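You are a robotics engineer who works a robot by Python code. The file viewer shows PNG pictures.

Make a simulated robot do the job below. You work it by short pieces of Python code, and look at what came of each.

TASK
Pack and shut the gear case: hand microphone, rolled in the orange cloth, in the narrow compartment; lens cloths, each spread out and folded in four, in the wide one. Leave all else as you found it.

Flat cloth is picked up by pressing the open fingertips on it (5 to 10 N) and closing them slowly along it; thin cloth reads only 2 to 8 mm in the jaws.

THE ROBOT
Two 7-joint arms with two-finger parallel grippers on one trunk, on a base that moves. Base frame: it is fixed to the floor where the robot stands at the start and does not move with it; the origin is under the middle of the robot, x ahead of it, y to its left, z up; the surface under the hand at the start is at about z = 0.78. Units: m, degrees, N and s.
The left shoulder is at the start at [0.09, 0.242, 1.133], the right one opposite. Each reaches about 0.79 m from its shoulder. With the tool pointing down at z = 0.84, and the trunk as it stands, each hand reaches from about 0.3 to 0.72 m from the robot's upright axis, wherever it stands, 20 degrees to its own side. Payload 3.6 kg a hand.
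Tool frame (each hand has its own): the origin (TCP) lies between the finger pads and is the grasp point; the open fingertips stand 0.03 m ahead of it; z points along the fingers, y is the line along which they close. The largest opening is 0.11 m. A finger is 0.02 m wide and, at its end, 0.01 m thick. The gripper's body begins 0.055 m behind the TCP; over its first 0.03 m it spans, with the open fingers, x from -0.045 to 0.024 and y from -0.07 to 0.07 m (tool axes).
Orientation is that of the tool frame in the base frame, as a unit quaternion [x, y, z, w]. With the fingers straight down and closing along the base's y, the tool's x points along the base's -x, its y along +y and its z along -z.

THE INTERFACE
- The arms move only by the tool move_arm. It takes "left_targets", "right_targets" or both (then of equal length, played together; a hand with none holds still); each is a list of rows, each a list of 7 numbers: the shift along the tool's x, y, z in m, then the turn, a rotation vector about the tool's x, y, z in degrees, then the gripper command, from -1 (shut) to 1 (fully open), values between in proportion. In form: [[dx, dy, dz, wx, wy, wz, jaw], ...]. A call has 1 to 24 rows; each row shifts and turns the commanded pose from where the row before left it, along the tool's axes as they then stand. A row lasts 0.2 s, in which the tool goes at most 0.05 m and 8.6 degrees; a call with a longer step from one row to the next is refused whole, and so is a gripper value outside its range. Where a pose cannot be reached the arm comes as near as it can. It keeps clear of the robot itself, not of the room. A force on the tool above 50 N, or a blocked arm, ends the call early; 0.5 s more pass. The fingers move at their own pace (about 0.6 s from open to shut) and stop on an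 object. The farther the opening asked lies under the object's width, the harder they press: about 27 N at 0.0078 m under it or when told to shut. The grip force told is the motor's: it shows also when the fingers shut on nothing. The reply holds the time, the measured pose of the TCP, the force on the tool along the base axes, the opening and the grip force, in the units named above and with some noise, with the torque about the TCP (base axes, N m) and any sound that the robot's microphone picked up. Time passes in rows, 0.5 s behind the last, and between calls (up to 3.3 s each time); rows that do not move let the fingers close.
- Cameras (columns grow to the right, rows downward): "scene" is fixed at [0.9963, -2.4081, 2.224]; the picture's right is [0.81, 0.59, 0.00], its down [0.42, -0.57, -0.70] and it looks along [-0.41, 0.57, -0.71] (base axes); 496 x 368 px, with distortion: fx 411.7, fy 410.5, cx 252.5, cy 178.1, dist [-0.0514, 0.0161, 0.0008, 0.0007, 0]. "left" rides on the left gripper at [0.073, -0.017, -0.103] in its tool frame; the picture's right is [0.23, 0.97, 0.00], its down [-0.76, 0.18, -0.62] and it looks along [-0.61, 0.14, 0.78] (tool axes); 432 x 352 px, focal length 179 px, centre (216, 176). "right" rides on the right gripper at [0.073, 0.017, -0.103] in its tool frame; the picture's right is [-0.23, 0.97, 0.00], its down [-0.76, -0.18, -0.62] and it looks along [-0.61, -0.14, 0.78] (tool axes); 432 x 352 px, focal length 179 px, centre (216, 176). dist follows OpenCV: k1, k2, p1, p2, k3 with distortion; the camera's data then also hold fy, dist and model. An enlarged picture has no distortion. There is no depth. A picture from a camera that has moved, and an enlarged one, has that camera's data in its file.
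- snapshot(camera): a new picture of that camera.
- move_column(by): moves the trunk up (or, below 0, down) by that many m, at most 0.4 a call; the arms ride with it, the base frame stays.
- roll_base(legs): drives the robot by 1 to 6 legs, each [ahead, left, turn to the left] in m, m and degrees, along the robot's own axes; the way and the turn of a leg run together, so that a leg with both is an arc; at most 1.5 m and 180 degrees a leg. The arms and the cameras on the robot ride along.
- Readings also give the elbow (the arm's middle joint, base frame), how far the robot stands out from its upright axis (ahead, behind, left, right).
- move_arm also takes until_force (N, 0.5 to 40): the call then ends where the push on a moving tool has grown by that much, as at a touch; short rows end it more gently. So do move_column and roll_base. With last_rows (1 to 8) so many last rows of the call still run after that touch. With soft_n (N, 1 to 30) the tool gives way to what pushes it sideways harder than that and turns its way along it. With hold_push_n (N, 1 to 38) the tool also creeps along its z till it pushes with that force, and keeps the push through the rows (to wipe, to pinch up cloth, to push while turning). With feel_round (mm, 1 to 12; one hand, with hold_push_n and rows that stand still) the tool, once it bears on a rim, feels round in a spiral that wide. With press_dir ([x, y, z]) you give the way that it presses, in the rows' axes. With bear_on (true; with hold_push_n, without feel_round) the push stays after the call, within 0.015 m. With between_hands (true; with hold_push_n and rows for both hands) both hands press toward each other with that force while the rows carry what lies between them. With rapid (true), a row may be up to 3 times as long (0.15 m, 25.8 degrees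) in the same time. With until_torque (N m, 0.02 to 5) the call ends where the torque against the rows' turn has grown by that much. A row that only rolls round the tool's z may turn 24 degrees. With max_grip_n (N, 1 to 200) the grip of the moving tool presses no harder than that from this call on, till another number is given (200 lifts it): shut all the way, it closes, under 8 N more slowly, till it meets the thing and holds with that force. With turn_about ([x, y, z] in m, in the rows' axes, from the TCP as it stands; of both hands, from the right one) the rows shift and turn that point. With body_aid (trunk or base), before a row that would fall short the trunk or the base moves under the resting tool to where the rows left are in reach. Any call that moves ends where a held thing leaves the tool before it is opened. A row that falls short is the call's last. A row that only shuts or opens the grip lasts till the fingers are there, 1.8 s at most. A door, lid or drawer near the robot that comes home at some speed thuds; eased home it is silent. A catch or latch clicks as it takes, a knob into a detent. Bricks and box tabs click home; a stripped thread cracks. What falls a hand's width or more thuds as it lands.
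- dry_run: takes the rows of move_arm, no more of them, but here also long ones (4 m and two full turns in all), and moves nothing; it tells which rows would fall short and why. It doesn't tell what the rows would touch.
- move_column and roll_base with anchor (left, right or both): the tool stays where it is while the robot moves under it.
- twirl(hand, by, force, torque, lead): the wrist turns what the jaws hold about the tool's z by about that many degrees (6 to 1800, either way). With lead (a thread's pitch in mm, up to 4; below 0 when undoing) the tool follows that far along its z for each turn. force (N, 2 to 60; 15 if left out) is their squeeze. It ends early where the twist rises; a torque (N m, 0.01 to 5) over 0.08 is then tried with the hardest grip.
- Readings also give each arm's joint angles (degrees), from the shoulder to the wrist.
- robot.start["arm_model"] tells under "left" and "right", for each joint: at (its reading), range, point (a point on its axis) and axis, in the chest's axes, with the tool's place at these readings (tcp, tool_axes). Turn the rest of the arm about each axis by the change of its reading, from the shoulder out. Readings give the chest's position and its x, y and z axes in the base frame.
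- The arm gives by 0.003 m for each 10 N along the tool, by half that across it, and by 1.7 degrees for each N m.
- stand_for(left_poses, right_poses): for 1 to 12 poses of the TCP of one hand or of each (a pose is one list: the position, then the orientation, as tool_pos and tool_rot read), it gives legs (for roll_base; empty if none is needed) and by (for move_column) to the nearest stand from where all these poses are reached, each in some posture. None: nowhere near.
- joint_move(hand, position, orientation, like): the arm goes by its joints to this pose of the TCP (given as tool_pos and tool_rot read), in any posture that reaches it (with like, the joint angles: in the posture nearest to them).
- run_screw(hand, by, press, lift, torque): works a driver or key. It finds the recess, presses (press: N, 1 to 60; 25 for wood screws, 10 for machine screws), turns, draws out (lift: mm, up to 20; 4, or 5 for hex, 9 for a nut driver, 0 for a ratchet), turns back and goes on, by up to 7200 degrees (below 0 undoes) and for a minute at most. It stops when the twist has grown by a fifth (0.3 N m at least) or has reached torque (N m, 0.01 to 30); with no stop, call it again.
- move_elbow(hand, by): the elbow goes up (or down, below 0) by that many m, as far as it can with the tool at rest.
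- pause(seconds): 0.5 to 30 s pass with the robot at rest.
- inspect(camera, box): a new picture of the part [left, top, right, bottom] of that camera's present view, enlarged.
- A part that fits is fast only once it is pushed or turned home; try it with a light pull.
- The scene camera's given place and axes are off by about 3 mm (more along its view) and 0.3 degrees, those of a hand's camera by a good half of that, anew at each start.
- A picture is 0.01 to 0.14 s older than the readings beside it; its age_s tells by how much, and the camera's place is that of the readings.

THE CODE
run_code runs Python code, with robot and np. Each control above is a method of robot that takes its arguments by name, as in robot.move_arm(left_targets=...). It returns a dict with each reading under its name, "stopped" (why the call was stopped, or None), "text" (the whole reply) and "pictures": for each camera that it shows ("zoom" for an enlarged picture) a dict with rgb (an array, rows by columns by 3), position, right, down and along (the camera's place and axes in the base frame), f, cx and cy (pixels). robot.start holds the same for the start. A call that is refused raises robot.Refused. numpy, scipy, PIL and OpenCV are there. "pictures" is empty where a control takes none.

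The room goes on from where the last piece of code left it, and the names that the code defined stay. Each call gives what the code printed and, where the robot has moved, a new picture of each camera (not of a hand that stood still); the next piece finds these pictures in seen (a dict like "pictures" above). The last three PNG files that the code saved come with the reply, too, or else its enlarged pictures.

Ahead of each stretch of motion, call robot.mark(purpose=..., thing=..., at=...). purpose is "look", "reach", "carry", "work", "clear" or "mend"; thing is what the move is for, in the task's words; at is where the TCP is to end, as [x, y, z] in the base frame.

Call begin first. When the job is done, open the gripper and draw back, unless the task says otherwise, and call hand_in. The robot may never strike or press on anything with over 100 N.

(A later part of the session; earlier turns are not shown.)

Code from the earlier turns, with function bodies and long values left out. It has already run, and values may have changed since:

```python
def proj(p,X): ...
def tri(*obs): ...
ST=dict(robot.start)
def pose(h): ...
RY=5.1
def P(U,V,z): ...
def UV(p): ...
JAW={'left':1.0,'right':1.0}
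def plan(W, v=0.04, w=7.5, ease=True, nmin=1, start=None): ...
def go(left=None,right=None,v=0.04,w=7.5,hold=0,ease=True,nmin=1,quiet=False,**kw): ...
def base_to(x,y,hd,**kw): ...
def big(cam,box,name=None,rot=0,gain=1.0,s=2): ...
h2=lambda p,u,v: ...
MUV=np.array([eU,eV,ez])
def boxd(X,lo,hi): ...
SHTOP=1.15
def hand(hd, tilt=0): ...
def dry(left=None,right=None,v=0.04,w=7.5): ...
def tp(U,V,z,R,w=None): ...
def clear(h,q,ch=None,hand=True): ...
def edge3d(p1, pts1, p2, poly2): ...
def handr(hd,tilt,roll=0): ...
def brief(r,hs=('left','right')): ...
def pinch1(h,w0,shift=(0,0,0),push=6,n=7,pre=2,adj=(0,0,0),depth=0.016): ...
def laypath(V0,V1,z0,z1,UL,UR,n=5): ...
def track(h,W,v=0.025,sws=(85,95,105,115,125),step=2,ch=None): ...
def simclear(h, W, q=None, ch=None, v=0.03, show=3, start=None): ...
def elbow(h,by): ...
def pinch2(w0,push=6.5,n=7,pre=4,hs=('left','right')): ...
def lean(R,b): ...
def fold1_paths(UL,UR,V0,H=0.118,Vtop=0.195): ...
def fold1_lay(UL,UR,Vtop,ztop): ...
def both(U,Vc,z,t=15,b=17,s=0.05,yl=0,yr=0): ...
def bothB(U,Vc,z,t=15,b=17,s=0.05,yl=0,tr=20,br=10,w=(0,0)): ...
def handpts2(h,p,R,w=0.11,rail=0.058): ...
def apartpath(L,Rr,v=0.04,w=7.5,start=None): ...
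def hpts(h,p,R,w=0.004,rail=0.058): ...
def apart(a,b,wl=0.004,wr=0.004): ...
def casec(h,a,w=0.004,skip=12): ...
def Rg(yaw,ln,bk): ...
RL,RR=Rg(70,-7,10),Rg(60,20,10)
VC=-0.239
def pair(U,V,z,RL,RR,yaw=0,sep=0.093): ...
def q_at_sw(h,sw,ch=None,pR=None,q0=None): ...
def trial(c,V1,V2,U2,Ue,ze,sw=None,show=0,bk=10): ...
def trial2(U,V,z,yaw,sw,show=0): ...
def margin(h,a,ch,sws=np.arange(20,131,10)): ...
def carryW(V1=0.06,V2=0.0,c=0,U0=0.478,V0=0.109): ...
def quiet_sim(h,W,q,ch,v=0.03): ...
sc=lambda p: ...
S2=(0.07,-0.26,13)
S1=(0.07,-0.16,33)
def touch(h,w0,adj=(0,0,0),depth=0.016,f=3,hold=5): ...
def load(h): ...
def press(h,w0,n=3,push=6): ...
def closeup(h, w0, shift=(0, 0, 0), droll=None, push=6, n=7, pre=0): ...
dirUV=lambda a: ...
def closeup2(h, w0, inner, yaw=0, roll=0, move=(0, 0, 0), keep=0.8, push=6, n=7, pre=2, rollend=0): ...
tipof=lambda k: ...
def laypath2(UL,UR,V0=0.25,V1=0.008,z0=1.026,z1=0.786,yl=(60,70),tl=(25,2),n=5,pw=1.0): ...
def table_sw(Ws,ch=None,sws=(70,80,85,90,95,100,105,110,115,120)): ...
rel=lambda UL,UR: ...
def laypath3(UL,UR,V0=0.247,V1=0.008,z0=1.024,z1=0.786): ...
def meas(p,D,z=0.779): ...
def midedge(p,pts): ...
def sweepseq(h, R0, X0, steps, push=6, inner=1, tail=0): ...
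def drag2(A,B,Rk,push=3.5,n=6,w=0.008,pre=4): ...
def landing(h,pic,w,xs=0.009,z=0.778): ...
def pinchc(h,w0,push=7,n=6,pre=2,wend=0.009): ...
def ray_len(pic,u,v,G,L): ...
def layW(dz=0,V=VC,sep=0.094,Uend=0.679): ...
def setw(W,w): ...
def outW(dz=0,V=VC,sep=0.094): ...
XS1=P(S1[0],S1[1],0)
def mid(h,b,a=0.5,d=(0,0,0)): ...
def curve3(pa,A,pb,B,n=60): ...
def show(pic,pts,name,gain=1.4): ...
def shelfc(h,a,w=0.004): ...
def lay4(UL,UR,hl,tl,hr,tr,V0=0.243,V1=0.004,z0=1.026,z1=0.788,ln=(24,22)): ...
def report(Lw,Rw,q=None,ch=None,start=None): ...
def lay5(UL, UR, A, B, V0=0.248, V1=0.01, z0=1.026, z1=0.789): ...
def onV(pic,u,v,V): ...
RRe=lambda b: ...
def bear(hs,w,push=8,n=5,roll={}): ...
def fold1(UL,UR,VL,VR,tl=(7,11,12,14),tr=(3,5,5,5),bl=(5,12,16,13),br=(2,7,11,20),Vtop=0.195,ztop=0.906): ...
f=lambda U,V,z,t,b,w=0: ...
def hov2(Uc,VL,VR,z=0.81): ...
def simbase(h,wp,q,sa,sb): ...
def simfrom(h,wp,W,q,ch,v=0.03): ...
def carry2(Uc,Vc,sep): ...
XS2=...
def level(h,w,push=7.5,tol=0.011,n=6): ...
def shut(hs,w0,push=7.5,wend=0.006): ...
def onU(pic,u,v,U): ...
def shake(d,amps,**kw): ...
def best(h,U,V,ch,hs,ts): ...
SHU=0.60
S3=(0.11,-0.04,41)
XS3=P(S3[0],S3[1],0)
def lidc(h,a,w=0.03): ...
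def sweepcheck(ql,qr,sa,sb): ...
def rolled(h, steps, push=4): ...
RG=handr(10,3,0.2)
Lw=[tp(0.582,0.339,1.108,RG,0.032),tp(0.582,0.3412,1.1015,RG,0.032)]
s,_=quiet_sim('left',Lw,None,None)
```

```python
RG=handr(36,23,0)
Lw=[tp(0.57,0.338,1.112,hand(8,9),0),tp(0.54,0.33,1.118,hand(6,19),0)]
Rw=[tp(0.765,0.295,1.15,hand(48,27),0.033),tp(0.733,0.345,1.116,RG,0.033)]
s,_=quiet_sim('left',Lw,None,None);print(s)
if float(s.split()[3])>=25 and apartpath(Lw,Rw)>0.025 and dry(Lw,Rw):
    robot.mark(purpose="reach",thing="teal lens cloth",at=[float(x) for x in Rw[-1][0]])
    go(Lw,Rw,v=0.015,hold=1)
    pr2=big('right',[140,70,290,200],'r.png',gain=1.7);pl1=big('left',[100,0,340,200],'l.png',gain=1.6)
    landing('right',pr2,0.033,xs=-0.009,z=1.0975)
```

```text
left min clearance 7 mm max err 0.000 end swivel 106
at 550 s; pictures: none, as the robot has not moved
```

```python
simclear('left',Lw,show=1,v=0.015)
g=tp(0.727,0.347,1.099,hand(36,23),0.034)
for U_,V_,z_,hd,tl in((0.54,0.30,1.125,6,15),(0.54,0.28,1.13,6,15),(0.535,0.27,1.135,10,14),(0.53,0.29,1.125,10,10),(0.52,0.28,1.13,10,8)):
    Lw=[tp(0.572,0.33,1.113,hand(8,7),0),tp(U_,V_,z_,hand(hd,tl),0)];print(U_,V_,tl,quiet_sim('left',Lw,None,None)[0],round(apart(Lw[-1],g,0.004,0.034),3))
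```

```text
0 [0.58 0.34 1.13] err0.000 sw106 clr68 [ 117   -8  -74   37  137 -135 -114] [0.29 0.34 1.22]
   1 [0.57 0.34 1.14] err0.000 sw107 clr72 [ 116   -2  -73   48  137 -133 -111] [0.28 0.36 1.22]
   2 [0.56 0.34 1.14] err0.000 sw107 clr50 [ 116    2  -72   58  135 -130 -109] [0.26 0.39 1.22]
   3 [0.55 0.33 1.15] err0.000 sw107 clr31 [ 115    7  -71   67  132 -127 -107] [0.25 0.41 1.21]
   4 [0.54 0.33 1.15] err0.000 sw106 clr15 [ 113   11  -70   76  130 -124 -105] [0.24 0.42 1.21]
   5 [0.53 0.33 1.15] err0.000 sw106 clr7 [ 113   12  -69   80  129 -122 -104] [0.23 0.43 1.2 ]
left min clearance 7 mm max err 0.000 end swivel 106
0.54 0.3 15 left min clearance 28 mm max err 0.000 end swivel 113 0.023
0.54 0.28 15 left min clearance 37 mm max err 0.000 end swivel 116 0.019
0.535 0.27 14 left min clearance 43 mm max err 0.000 end swivel 121 0.023
0.53 0.29 10 left min clearance 39 mm max err 0.000 end swivel 118 0.019
0.52 0.28 8 left min clearance 43 mm max err 0.000 end swivel 120 0.021
at 550 s; pictures: none, as the robot has not moved
```

```python
Lw=[tp(0.57,0.328,1.113,hand(8,7),0),tp(0.528,0.29,1.125,hand(6,14),0)]
Rw=[tp(0.772,0.292,1.15,hand(48,27),0.033),tp(0.733,0.345,1.116,RG,0.033)]
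s,_=quiet_sim('left',Lw,None,None);print(s)
if float(s.split()[3])>=20 and apartpath(Lw,Rw)>0.025 and dry(Lw,Rw):
    robot.mark(purpose="reach",thing="teal lens cloth",at=[float(x) for x in Rw[-1][0]])
    go(Lw,Rw,v=0.015,hold=1)
    pr2=big('right',[140,70,290,200],'r.png',gain=1.7);pl1=big('left',[100,0,340,200],'l.png',gain=1.6)
    landing('right',pr2,0.033,xs=-0.009,z=1.0975)
```

```text
left min clearance 26 mm max err 0.000 end swivel 115
apart [0.079 0.053 0.043 0.038]
  left tip [0.5284 0.2907 1.1222] F [-0.3, 0.7, 0.0] w 0.0017 g 27.0 q [ 116    8  -72   79  138 -127  -97] elb [0.241 0.411 1.222] clr 0.025
  right tip [0.7331 0.3452 1.1155] F [-0.2, 0.3, -0.6] w 0.0333 g 0.1 q [ 123    1 -101   32 -114  102    2] elb [0.547 0.041 1.243] 
 lands [0.7143 0.3569] px [346. 474.] +5mm V [320. 462.]
 lands [0.7386 0.3238] px [573. 428.] +5mm V [547. 416.]
at 552 s; pictures: scene, right, left, r.png, l.png
```

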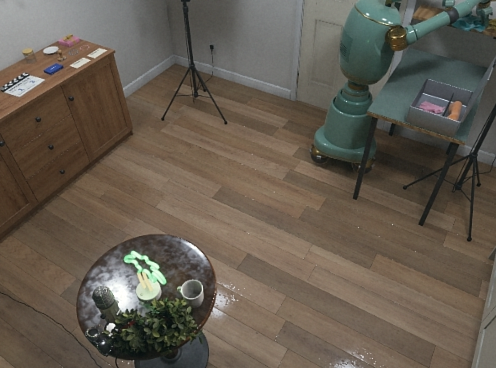

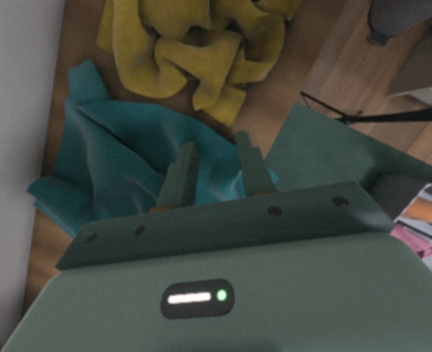

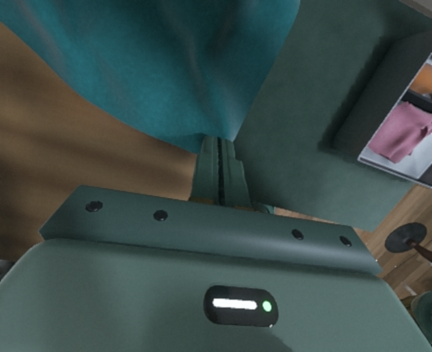

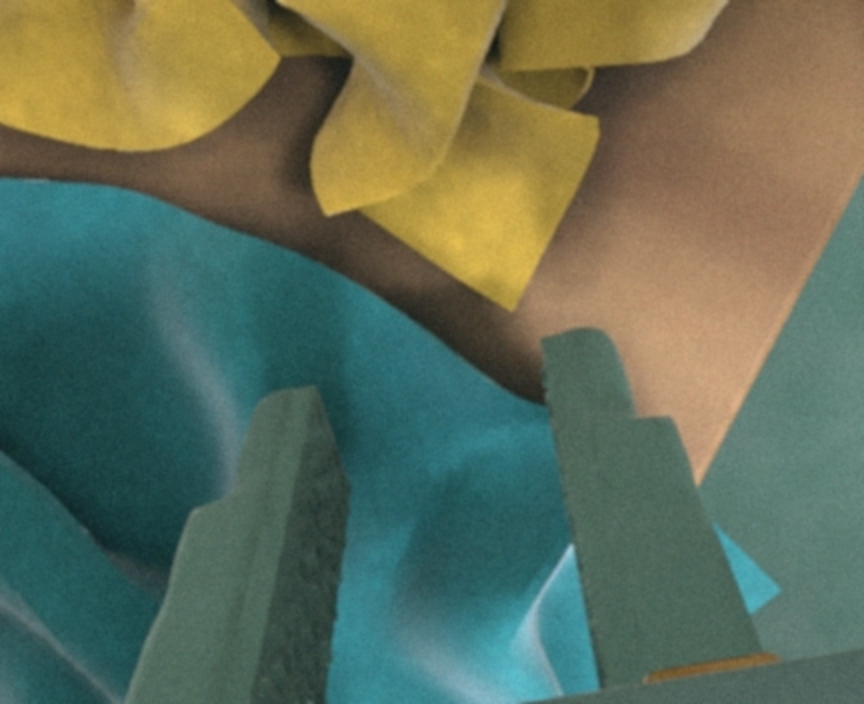

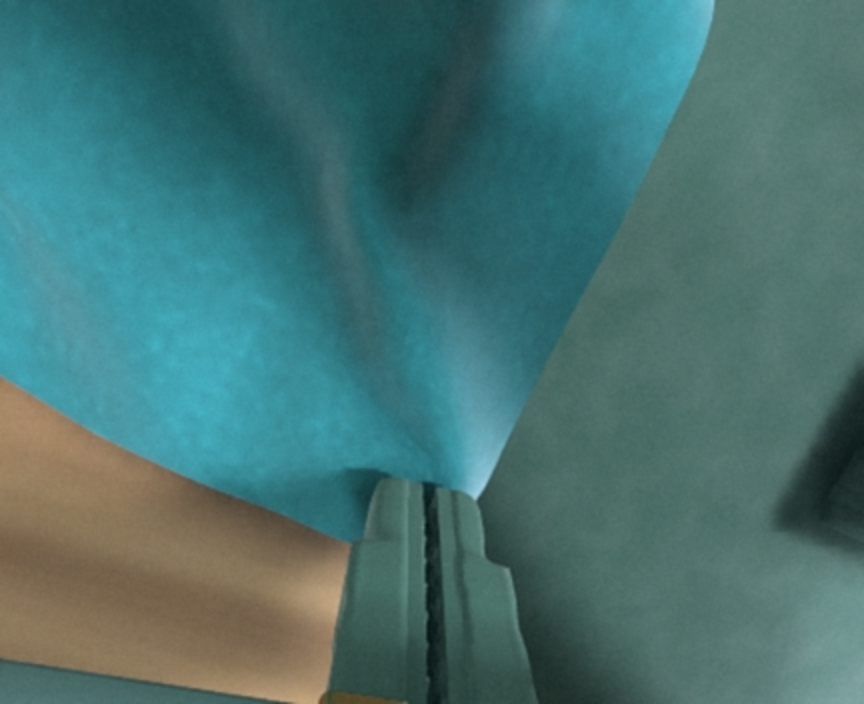

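```python
psh=big('scene',[445,10,490,48],'s.png',gain=1.5);pr3=big('right',[200,130,310,215],'r.png',gain=1.7);pl3=big('left',[220,0,380,130],'l.png',gain=1.6)
```

```text
at 552 s; pictures: s.png, r.png, l.png
```

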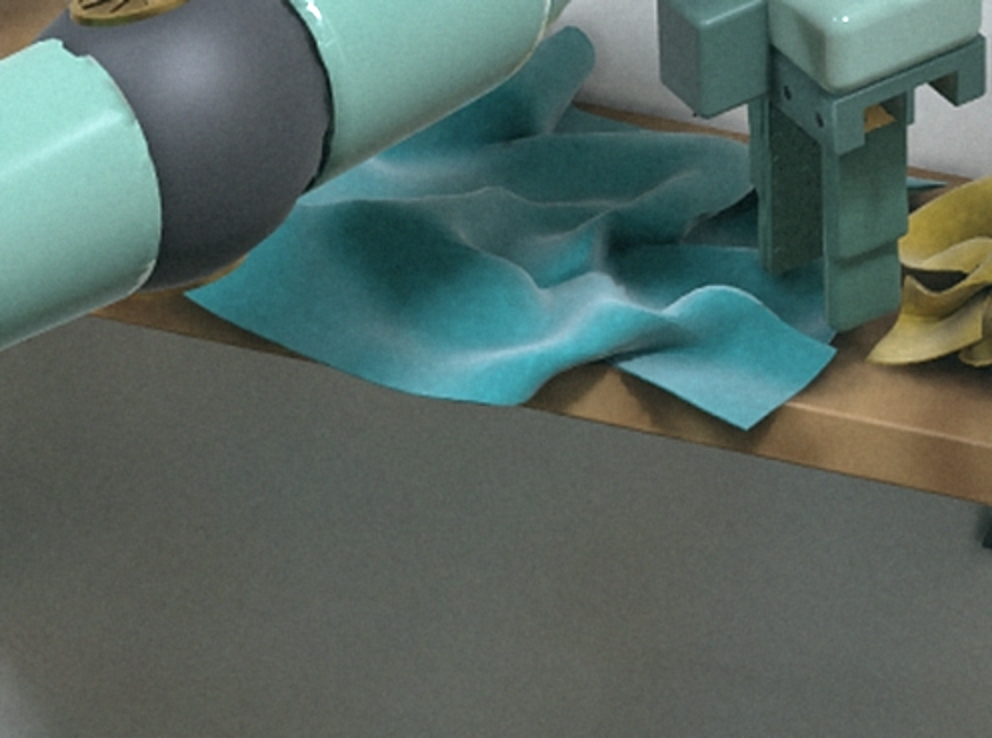

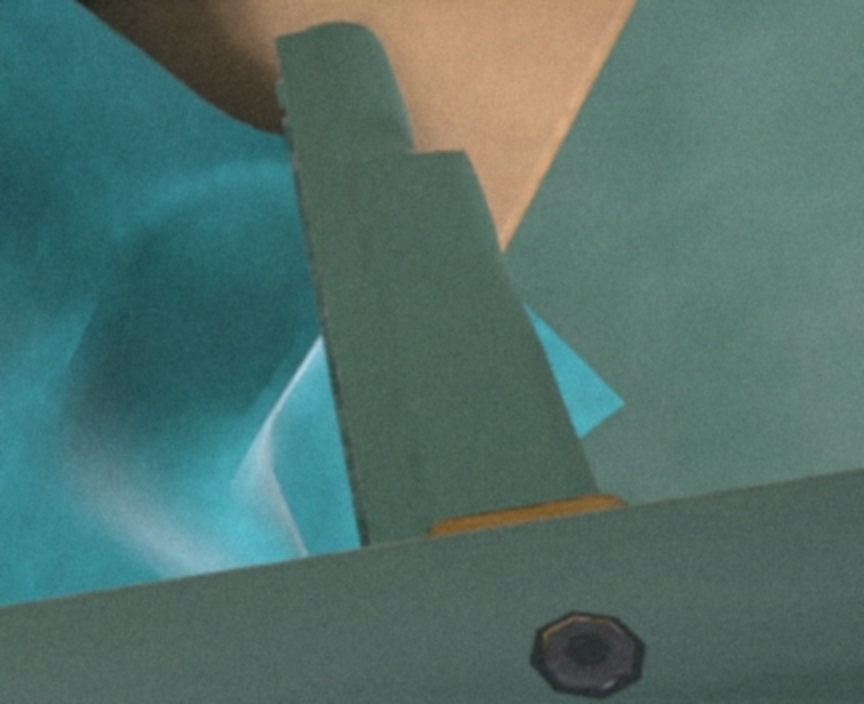

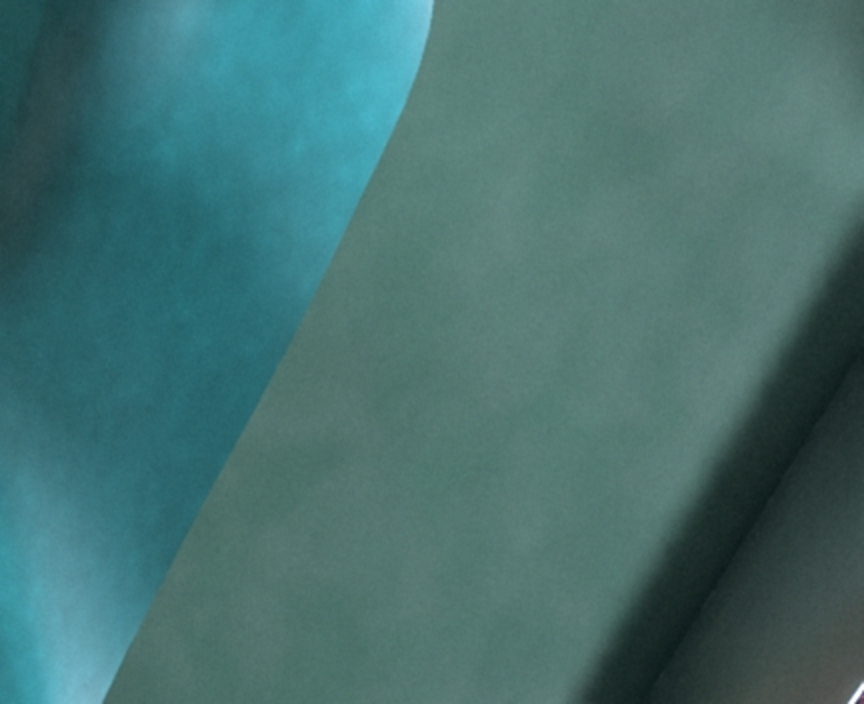

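```python
X,e=tri(h2(psh,748,430),h2(pr3,624,404));print('corner',np.round(UV(X),4),e)
curve3(pr3,[(528,305),(580,437)],psh,[(836,350),(790,392),(748,430),(680,398),(612,363)])
print('hump');curve3(pr3,[(320,340),(268,425),(235,485)],psh,[(830,345),(770,310),(725,287),(690,295),(660,312),(600,290)])
meas(psh,{'side end':(836,350),'front end':(612,363),'shelf edge':(850,415,1.096)},1.099)
pr4=big('right',[140,100,300,215],'r.png',gain=1.7)
```

```text
corner [0.7271 0.2751 1.0909] [0.0001, 0.0001]
   (528, 305) [0.7342 0.294  1.0976] 0.0001 15
   (580, 437) [0.7212 0.278  1.0911] 0.0004 33
hump
   (320, 340) [0.7223 0.3169 1.1118] 0.0002 10
   (268, 425) [0.7119 0.3181 1.1145] 0.0003 17
   (235, 485) [0.7042 0.3187 1.1164] 0.0001 23
  side end [0.742 0.331 1.099];  front end [0.681 0.285 1.099];  shelf edge [0.754 0.29  1.096];
at 552 s; pictures: r.png
```

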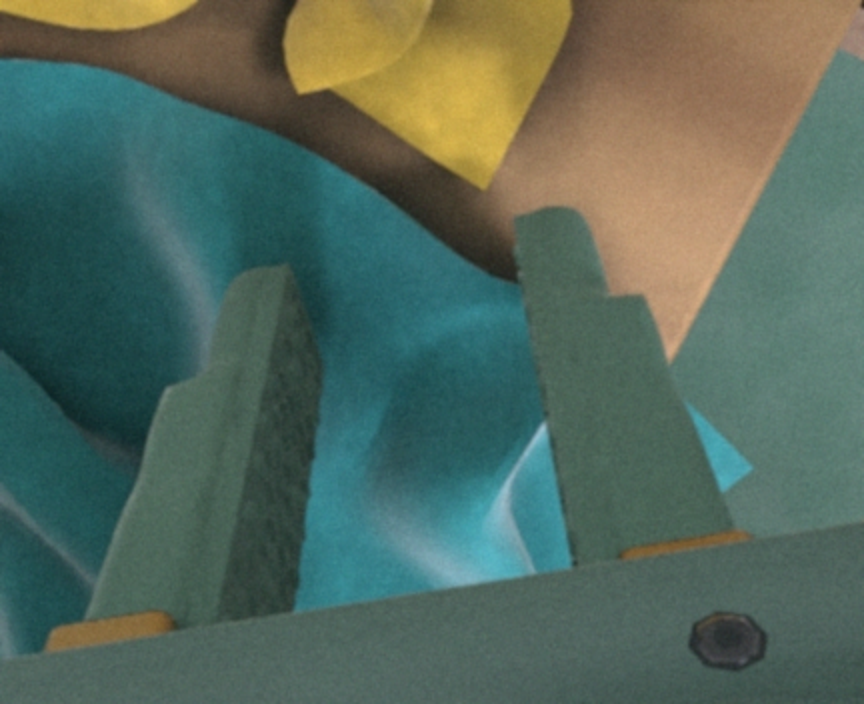

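```python
def fingers(wp,w):
    pts=[[x,s*(w/2+t),z] for s in(-1,1) for x in(-0.01,0,0.01) for t in(0,0.005,0.01) for z in(0.03,0.025,0.02)]
    return (wp[0]+wp[1].apply(pts))@MUV.T
def fclear(wp,w): return boxd(fingers(wp,w),[0.30,0.2965,1.073],[0.93,0.51,1.096]).min()
La=pose('left')
for tl,ln in((0,45),(10,45),(20,45),(10,55),(20,55),(10,35),(20,35)):
    R_=lean(hand(0,tl),ln);g=tp(0.719,0.292,1.101,R_,0)
    Rw=[tp(0.735,0.32,1.145,lean(hand(25,22),10),0.036),tp(0.725,0.255,1.125,lean(hand(5,tl),ln-5),0.04),g]
    s,q=quiet_sim('right',Rw,None,None);print(tl,ln,np.round(q),s[25:],'finger %.4f apart %.3f'%(fclear(g,0.002),apart(La,g)),dry(None,Rw))
```

```text
0 45 [ 107.   39.  -76.   79. -103.   75.   59.] m max err 0.000 end swivel 76 finger 0.0067 apart 0.102 True
10 45 [ 109.   40.  -79.   88. -115.   72.   74.] m max err 0.000 end swivel 83 finger 0.0050 apart 0.087 True
20 45 [ 111.   40.  -83.   94. -129.   74.   88.] m max err 0.000 end swivel 91 finger 0.0034 apart 0.067 True
10 55 [ 102.   45.  -74.   94. -117.   61.   81.] m max err 0.000 end swivel 78 finger 0.0048 apart 0.099 True
20 55 [ 105.   44.  -79.  101. -135.   64.   98.] m max err 0.000 end swivel 85 finger 0.0032 apart 0.073 True
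10 35 [ 115.   34.  -84.   79. -114.   83.   67.] m max err 0.000 end swivel 90 finger 0.0049 apart 0.078 True
20 35 [ 117.   34.  -87.   87. -126.   83.   79.] m max err 0.000 end swivel 98 finger 0.0033 apart 0.068 True
at 552 s; pictures: scene
```

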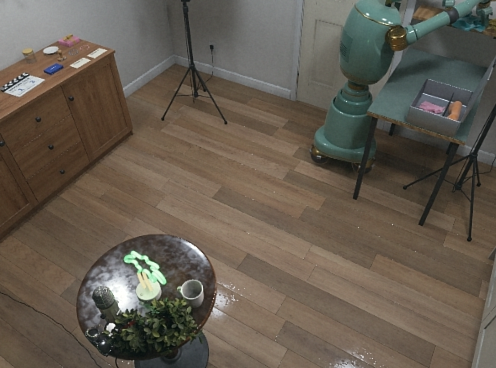

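```python
RG=lean(hand(0,0),50)
Rw=[tp(0.734,0.335,1.14,lean(hand(30,22),5),0.034),tp(0.727,0.275,1.14,lean(hand(10,8),35),0.036),tp(0.720,0.258,1.115,RG,0.036),tp(0.719,0.274,1.1015,RG,0.036)]
rows,PO=plan({'right':Rw},0.02);print(np.round([fclear(a,0.036) for a in PO['right']],3),min(apart(La,a,0.004,0.036) for a in PO['right']))
if dry(None,Rw):
    go(None,Rw,v=0.02,hold=1)
    pr4=big('right',[140,80,290,200],'r.png',gain=1.7);psh=big('scene',[462,18,486,42],'s.png',gain=1.6)
```

```text
[0.026 0.037 0.035 0.035 0.038 0.044 0.05  0.05  0.045 0.033 0.022] 0.027765770367934678
  right tip [0.7185 0.2741 1.1017] F [0.0, -0.2, -0.5] w 0.0353 g 0.2 q [ 103   44  -72   86 -102   70   62] elb [ 0.65  -0.16   1.149]
at 554 s; pictures: scene, right, r.png, s.png
```

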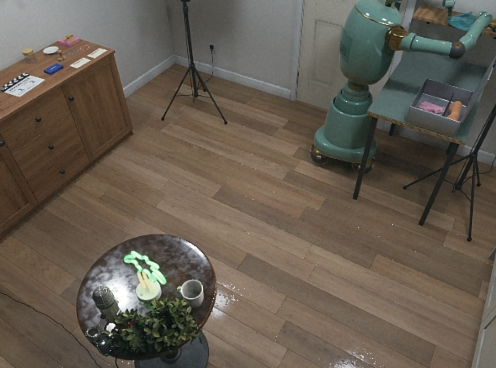

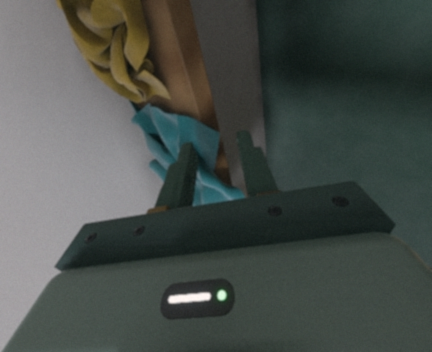

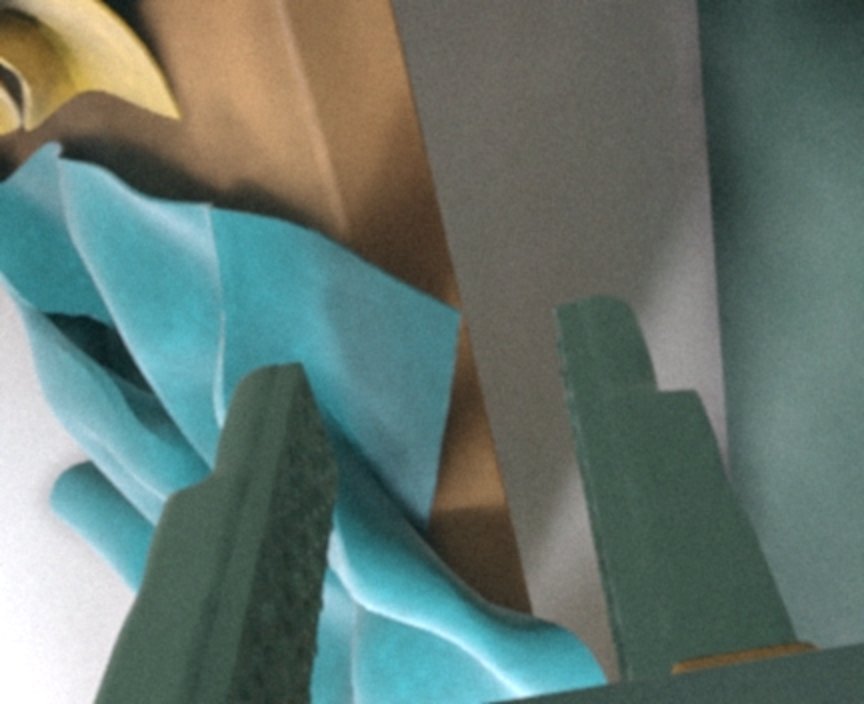

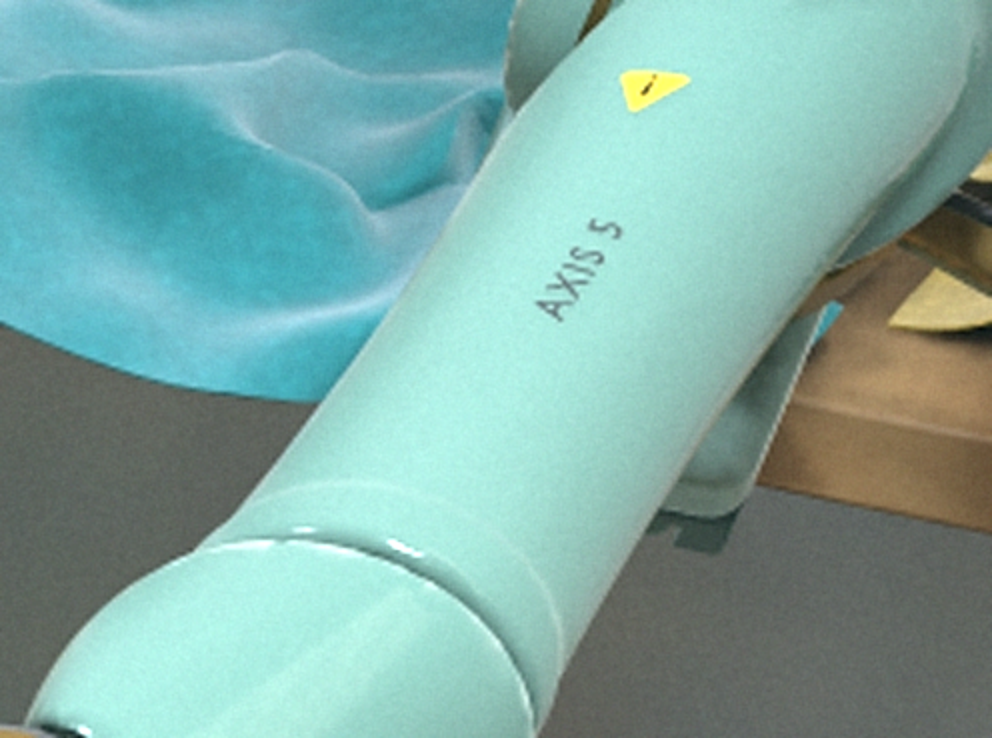

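```python
X,e=tri(h2(pr3,624,404),h2(pr4,460,316));print('corner',np.round(UV(X),4),e)
print('shelf edge');curve3(pr4,[(300,70),(335,200)],pr3,[(503,250),(632,5)]);meas(pr4,{'edge':(335,200)},1.0955)
print(np.round(np.array(proj(pr4,P(0.719,0.2935,1.0995)))*2))
```

```text
corner [0.7271 0.276  1.0939] [0.0004, 0.0004]
shelf edge
   (300, 70) [0.7603 0.2995 1.0947] 0.0 40
   (335, 200) [0.7415 0.2994 1.0952] 0.0001 5
  edge [0.742 0.299 1.096];
[375. 352.]
at 554 s; pictures: none, as the robot has not moved
```

```python
r=go(None,[tp(0.7195,0.2888,1.0903,RG,0.034)],v=0.006,until_force=4,quiet=True)
if not r['stopped']:
    r=go(None,[tp(0.7195,0.2925,1.0947,RG,0.017),tp(0.7195,0.296,1.099,RG,0.005),(None,None,-1)],v=0.003,ease=False,hold=2)
pr4=big('right',[160,90,270,190],'r.png',gain=1.7)
```

```text
right tip [0.7198 0.2945 1.099 ] F [0.3, -2.2, 0.2] w 0.0017 g 26.8 q [ 103   41  -73   82 -103   70   61] elb [ 0.649 -0.139  1.15 ]
at 557 s; pictures: scene, right, r.png
```

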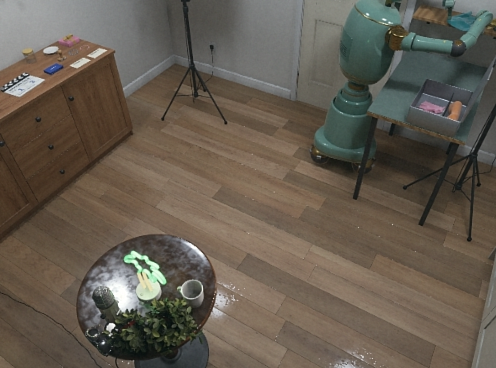

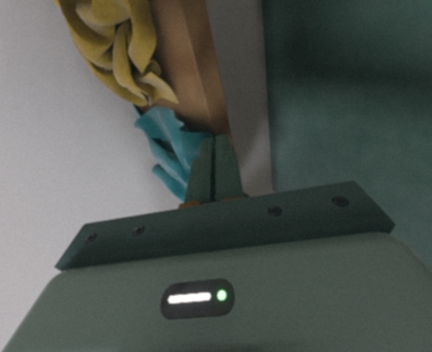

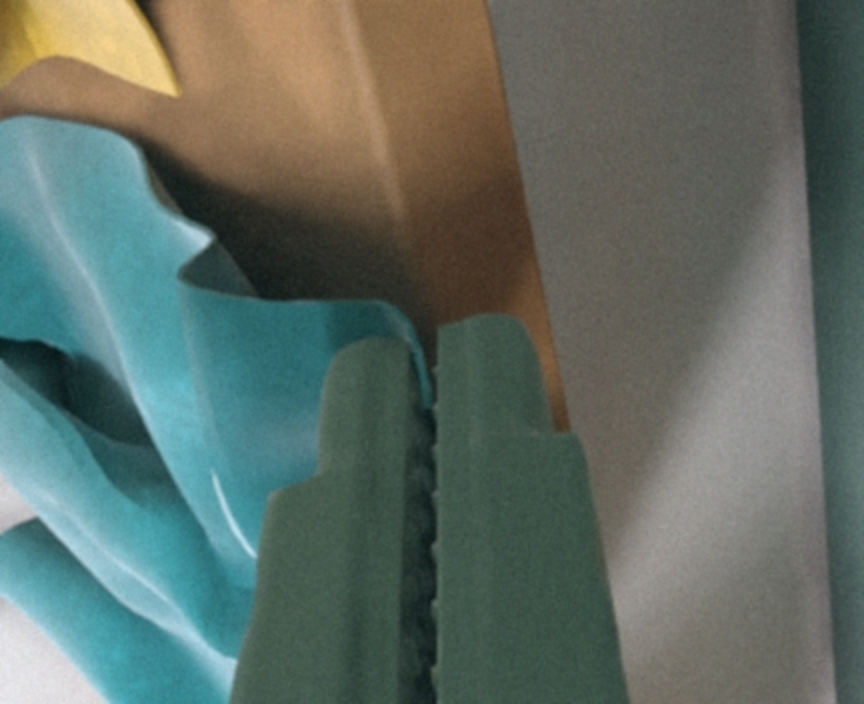

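```python
import inspect as _i
print(type(ST), list(ST.keys())[:30] if isinstance(ST,dict) else None)
for h in ('left','right'):
    p,R=pose(h); print(h,np.round(UV(p),4), np.round(UV(tipof((p,R,JAW[h]))),4) if True else '')
from PIL import Image
ims=[]
for c in ('scene','left','right'):
    r=robot.snapshot(camera=c); ims.append(r['pictures'][c]['rgb'])
W_=sum(i.shape[1] for i in ims); H_=max(i.shape[0] for i in ims)
o=np.zeros((H_,W_,3),np.uint8); x=0
for i in ims: o[:i.shape[0],x:x+i.shape[1]]=i; x+=i.shape[1]
Image.fromarray(o).save('all.png')
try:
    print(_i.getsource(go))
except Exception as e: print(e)
```

```text
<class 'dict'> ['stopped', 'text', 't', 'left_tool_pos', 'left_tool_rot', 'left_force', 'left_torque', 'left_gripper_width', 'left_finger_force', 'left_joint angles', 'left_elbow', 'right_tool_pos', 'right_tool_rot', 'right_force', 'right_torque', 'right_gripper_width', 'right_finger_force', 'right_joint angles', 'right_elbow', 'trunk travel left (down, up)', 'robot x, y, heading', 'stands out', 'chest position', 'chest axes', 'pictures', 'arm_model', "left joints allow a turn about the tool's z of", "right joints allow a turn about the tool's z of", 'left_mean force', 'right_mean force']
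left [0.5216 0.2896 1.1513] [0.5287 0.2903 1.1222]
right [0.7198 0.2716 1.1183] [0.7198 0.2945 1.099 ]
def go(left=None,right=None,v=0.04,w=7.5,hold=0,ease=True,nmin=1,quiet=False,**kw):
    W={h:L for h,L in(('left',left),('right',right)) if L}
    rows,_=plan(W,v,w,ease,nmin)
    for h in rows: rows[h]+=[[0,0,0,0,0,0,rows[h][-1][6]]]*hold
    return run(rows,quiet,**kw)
at 557 s; pictures: all.png
```

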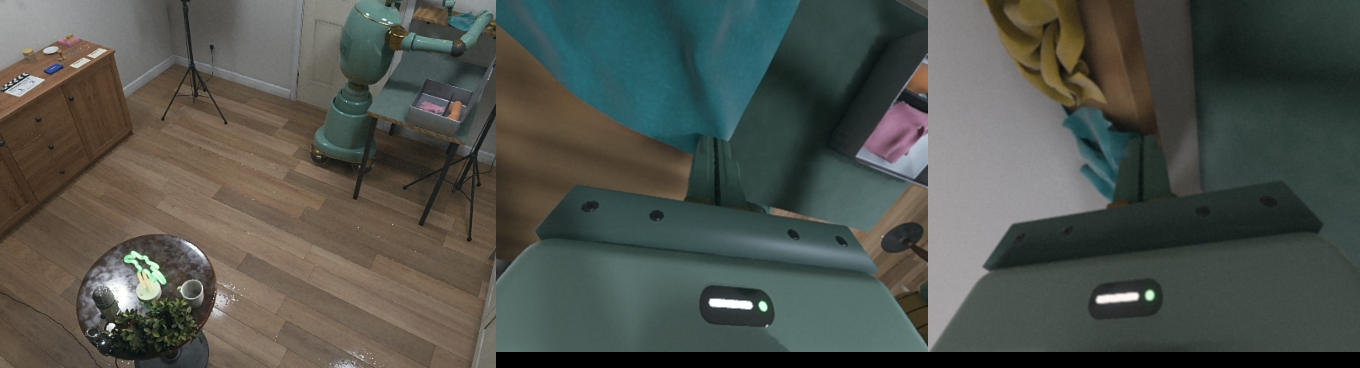

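```python
print(S1,S2,S3,XS1,XS2,XS3,RL.as_quat(),RR.as_quat(),VC, SHU, SHTOP)
```

```text
(0.07, -0.16, 33) (0.07, -0.26, 13) (0.11, -0.04, 41) [ 0.0839 -0.1531  0.    ] [ 0.0928 -0.2527  0.    ] [ 0.1131 -0.0301  0.    ] [0.7916 0.6018 0.0408 0.098 ] [ 0.8188  0.5406  0.1559 -0.1139] -0.239 0.6 1.15
at 557 s; pictures: none, as the robot has not moved
```

```python
x,y,hd=ST['robot x, y, heading']; cur=(*UV([x,y,0])[:2],hd-RY); print(cur)
Rw=[tp(0.721,0.290,1.112,lean(hand(3,3),47),0),tp(0.724,0.275,1.125,lean(hand(12,12),36),0)]
Lw=[tp(0.527,0.288,1.123,hand(6,14),0),tp(0.522,0.275,1.125,hand(8,14),0)]
report(Lw,Rw)
s,ql=quiet_sim('left',Lw,None,None);print(s)
s,qr=quiet_sim('right',Rw,None,None);print(s,np.round(qr))
dry(Lw,Rw)
sweepcheck(ql,qr,cur,S1)
```

```text
(np.float64(0.11232964662052942), np.float64(-0.03954200918146397), 40.199999999999996)
shelf L [22 23 25 26]
shelf R [13 23 32 34]
apart [100  89  80  77]
case R 0.349
left min clearance 28 mm max err 0.000 end swivel 119
right min clearance 180 mm max err 0.000 end swivel 87 [ 116.   38.  -83.   84. -114.   82.   57.]
[ 0.11 -0.04 40.2 ] l arm 29 shelf 24 lid 405 tip [0.52 0.27 1.12] | r arm 190 shelf 39 lid 223 tip [0.72 0.27 1.12] [0.24 0.41 1.23]
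[ 0.11 -0.06 39.  ] l arm 51 shelf 34 lid 386 tip [0.52 0.25 1.12] | r arm 216 shelf 51 lid 198 tip [0.72 0.24 1.12] [0.24 0.39 1.23]
[ 0.1  -0.08 37.8 ] l arm 74 shelf 58 lid 369 tip [0.52 0.22 1.12] | r arm 244 shelf 76 lid 166 tip [0.72 0.21 1.12] [0.25 0.36 1.23]
[ 0.09 -0.1  36.6 ] l arm 91 shelf 85 lid 354 tip [0.52 0.19 1.12] | r arm 270 shelf 106 lid 136 tip [0.72 0.17 1.12] [0.25 0.34 1.23]
[ 0.08 -0.12 35.4 ] l arm 90 shelf 113 lid 337 tip [0.52 0.16 1.12] | r arm 296 shelf 137 lid 109 tip [0.72 0.14 1.12] [0.25 0.32 1.23]
[ 0.08 -0.14 34.2 ] l arm 89 shelf 141 lid 318 tip [0.52 0.13 1.12] | r arm 323 shelf 169 lid 84 tip [0.72 0.11 1.12] [0.25 0.29 1.23]
[ 0.07 -0.16 33.  ] l arm 91 shelf 169 lid 301 tip [0.52 0.1  1.12] | r arm 351 shelf 202 lid 61 tip [0.72 0.07 1.12] [0.25 0.27 1.23]
at 557 s; pictures: scene
```

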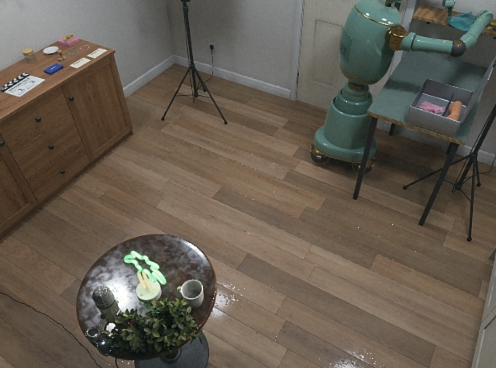

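```python
robot.mark(purpose='carry',thing='teal lens cloth',at=[float(v) for v in Rw[-1][0]])
r=go(Lw,Rw,v=0.02)
pl=big('left',[0,0,432,352],'l.png'); pr=big('right',[0,0,432,352],'r.png'); ps=big('scene',[396,0,496,75],'s.png')
```

```text
left tip [0.522  0.2754 1.1244] F [0.1, 0.9, -0.4] w 0.0017 g 26.9 q [ 118    8  -74   81  138 -126  -93] elb [0.241 0.409 1.231] clr 0.028
  right tip [0.7241 0.2751 1.1247] F [-0.2, 0.5, -0.1] w 0.0017 g 27.0 q [ 116   38  -83   84 -114   82   57] elb [ 0.641 -0.132  1.202]
at 558 s; pictures: scene, right, left, l.png, r.png, s.png
```

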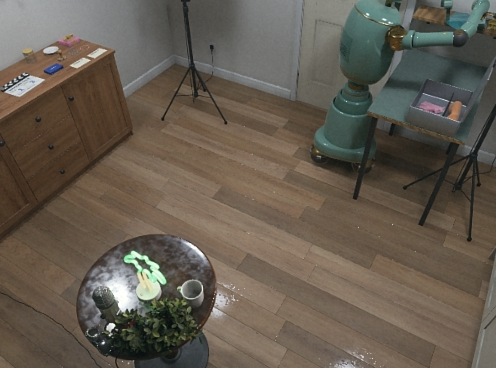

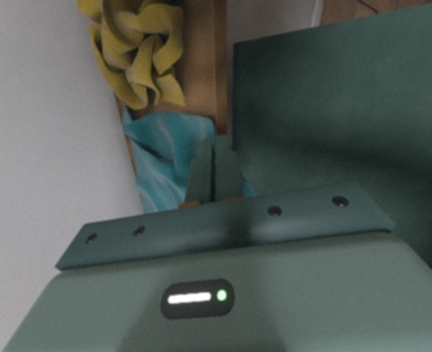

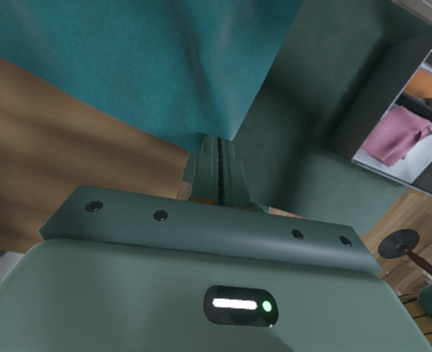

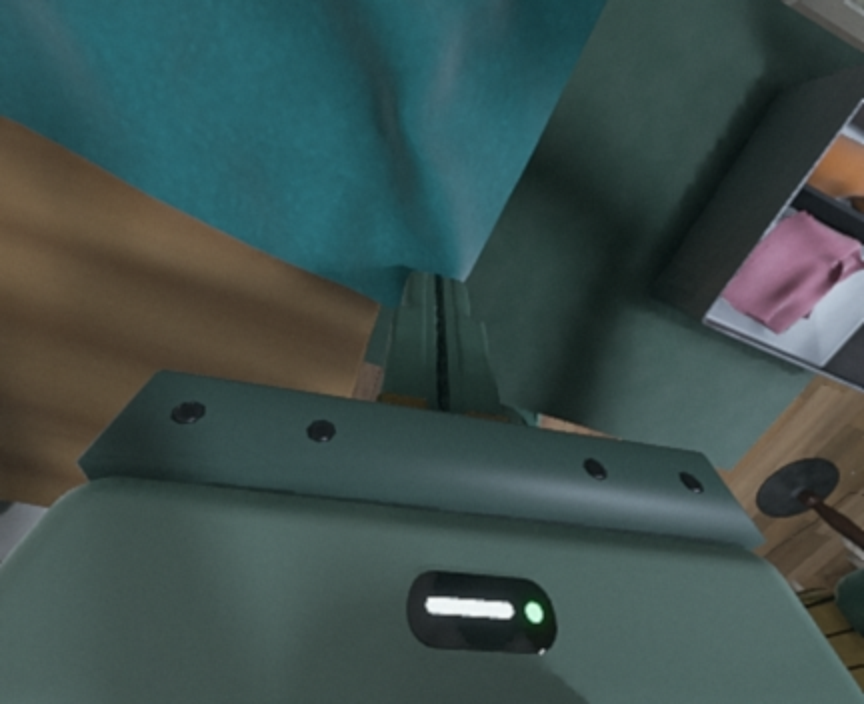

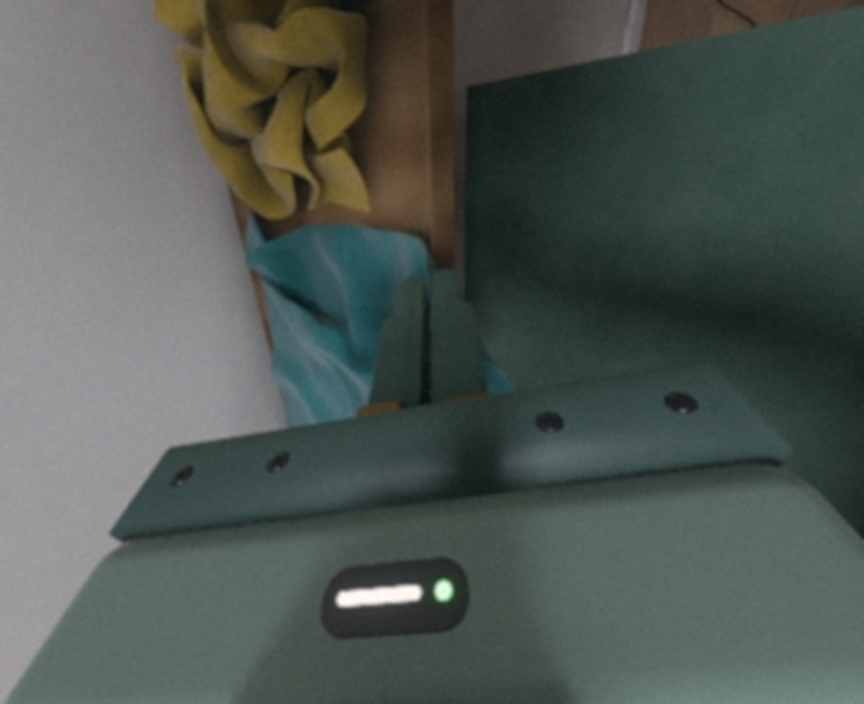

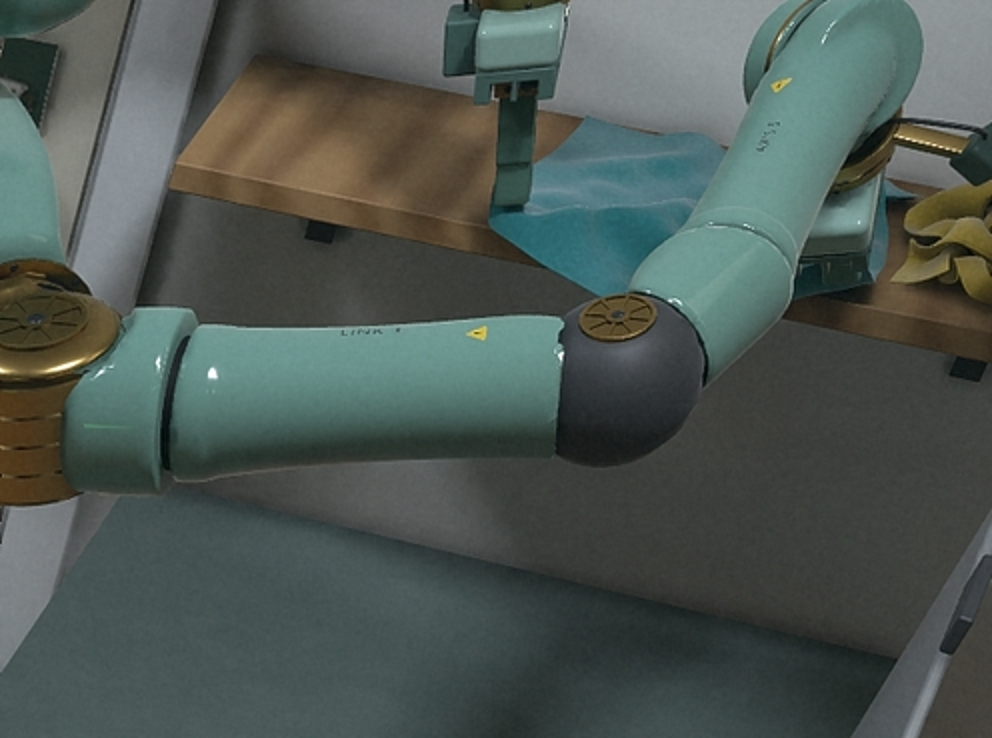

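```python
robot.mark(purpose='carry',thing='teal lens cloth',at=[float(v) for v in P(0.52,0.10,1.15)])
r=base_to(XS1[0],XS1[1],S1[2]+RY)
pl=big('left',[0,0,432,352],'l.png'); pr=big('right',[0,0,432,352],'r.png'); ps=big('scene',[376,0,496,100],'s.png')
```

```text
left tip [0.5178 0.101  1.1244] F [0.1, 0.6, -0.2] w 0.0017 g 26.6 q [ 118    8  -73   82  138 -126  -93] elb [0.255 0.269 1.23 ] clr 0.091
  right tip [0.7186 0.076  1.1249] F [-0.2, 0.2, -0.2] w 0.0017 g 27.1 q [ 116   38  -83   84 -114   82   57] elb [ 0.584 -0.317  1.202] 
[0.0839, -0.1516, 38.3] [0.68, 0.29, 0.33, 0.48]
at 562 s; pictures: scene, right, left, l.png, r.png, s.png
```

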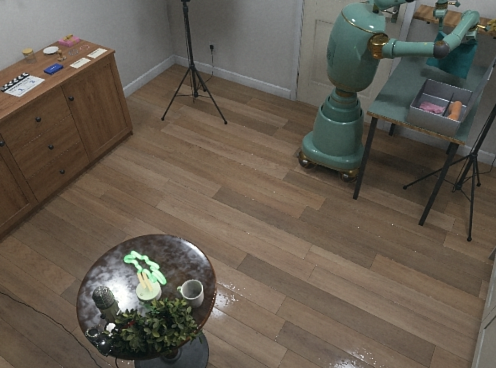

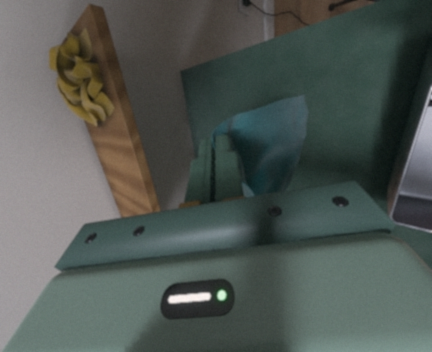

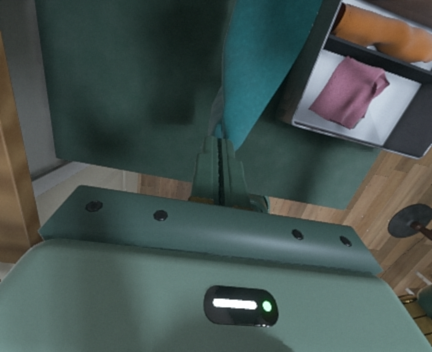

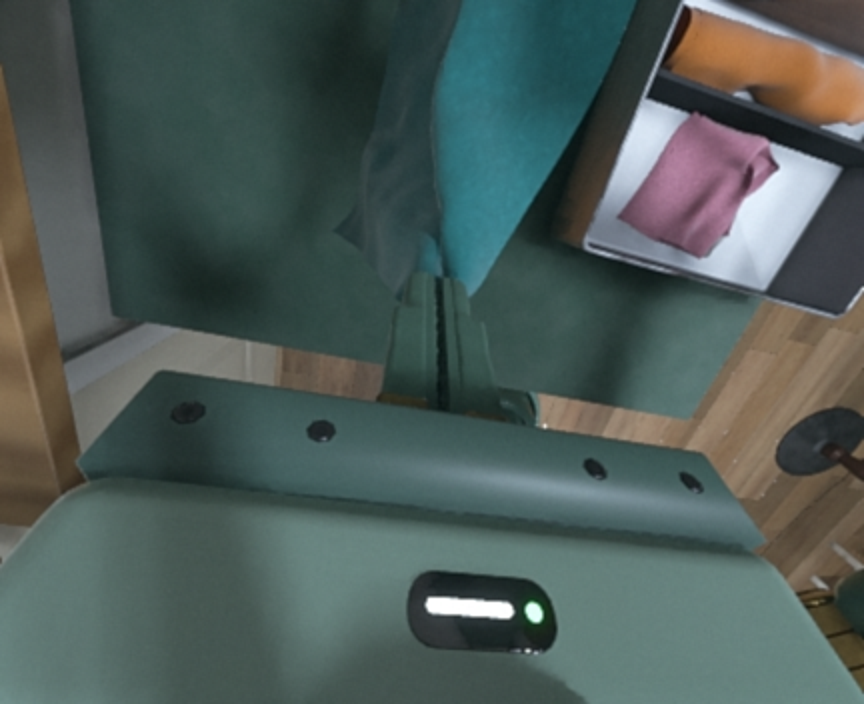

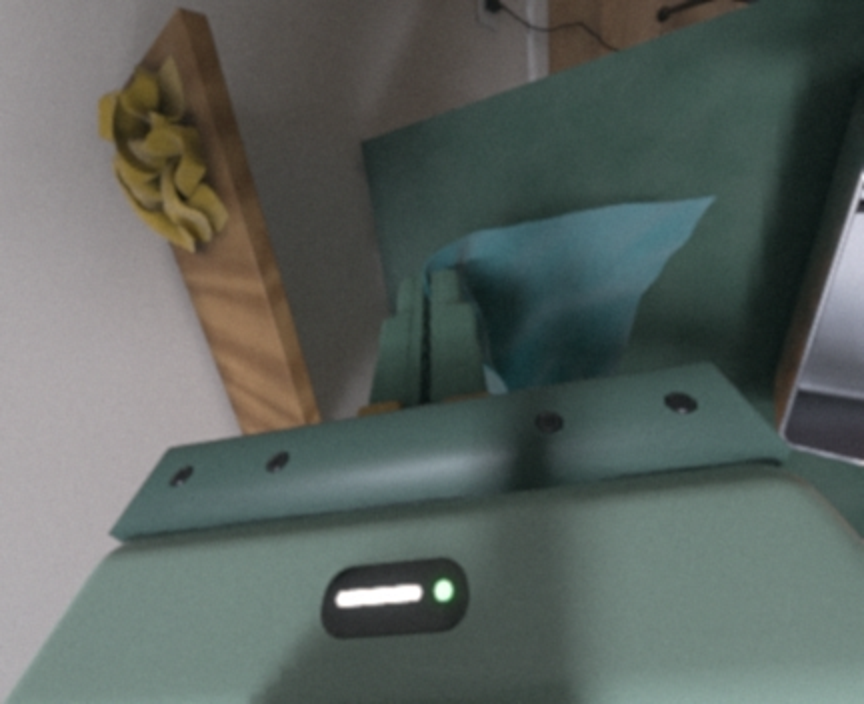

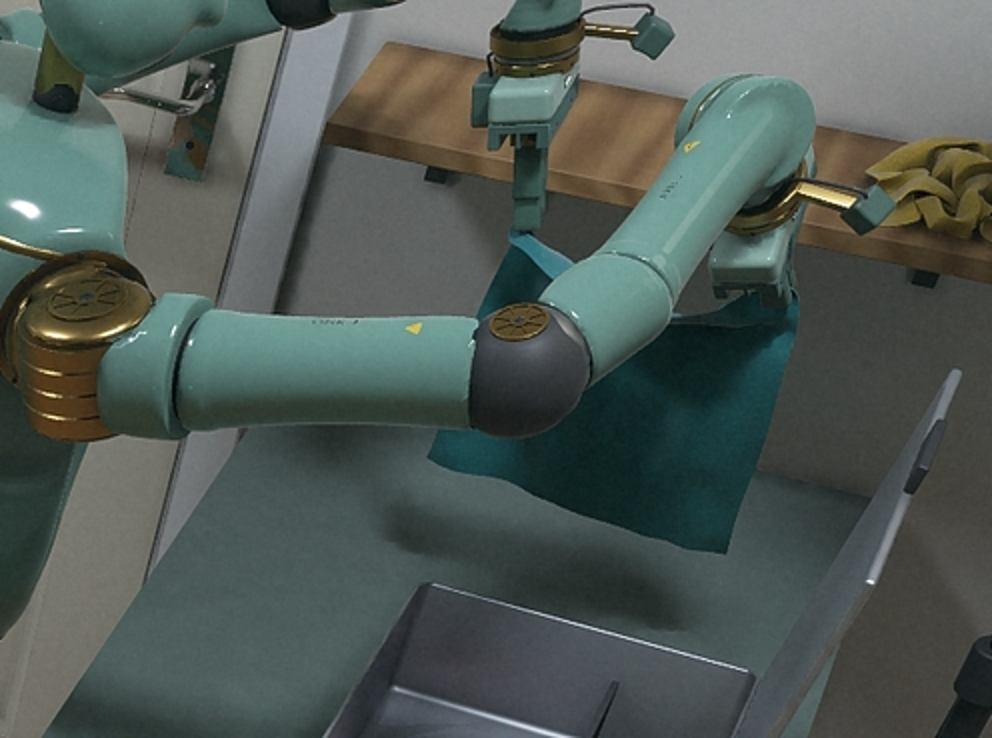

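```python
print(onV(ps,428,457,0.10),onV(ps,728,553,0.078),onV(ps,512,233,0.10),onV(ps,570,490,0.09))
X,e=tri(h2(ps,728,553),h2(pr,716,197));print(UV(X),e)
X2,e=tri(h2(ps,428,457),h2(pl,334,231));print(UV(X2),e, np.linalg.norm(X-X2))
```

```text
[0.4949 0.1    0.9076] [0.7547 0.078  0.8995] [0.5045 0.1    1.1161] [0.6171 0.09   0.9144]
[ 0.7457 -0.0048  0.9429] [0.0097, 0.0097]
[0.4894 0.1909 0.8608] [0.0045, 0.0045] 0.33272418478189086
at 562 s; pictures: none, as the robot has not moved
```

```python
pl=big('left',[0,0,432,352],'l.png'); pr=big('right',[0,0,432,352],'r.png'); ps=big('scene',[376,0,496,100],'s.png')
```

```text
at 565 s; pictures: l.png, r.png, s.png
```

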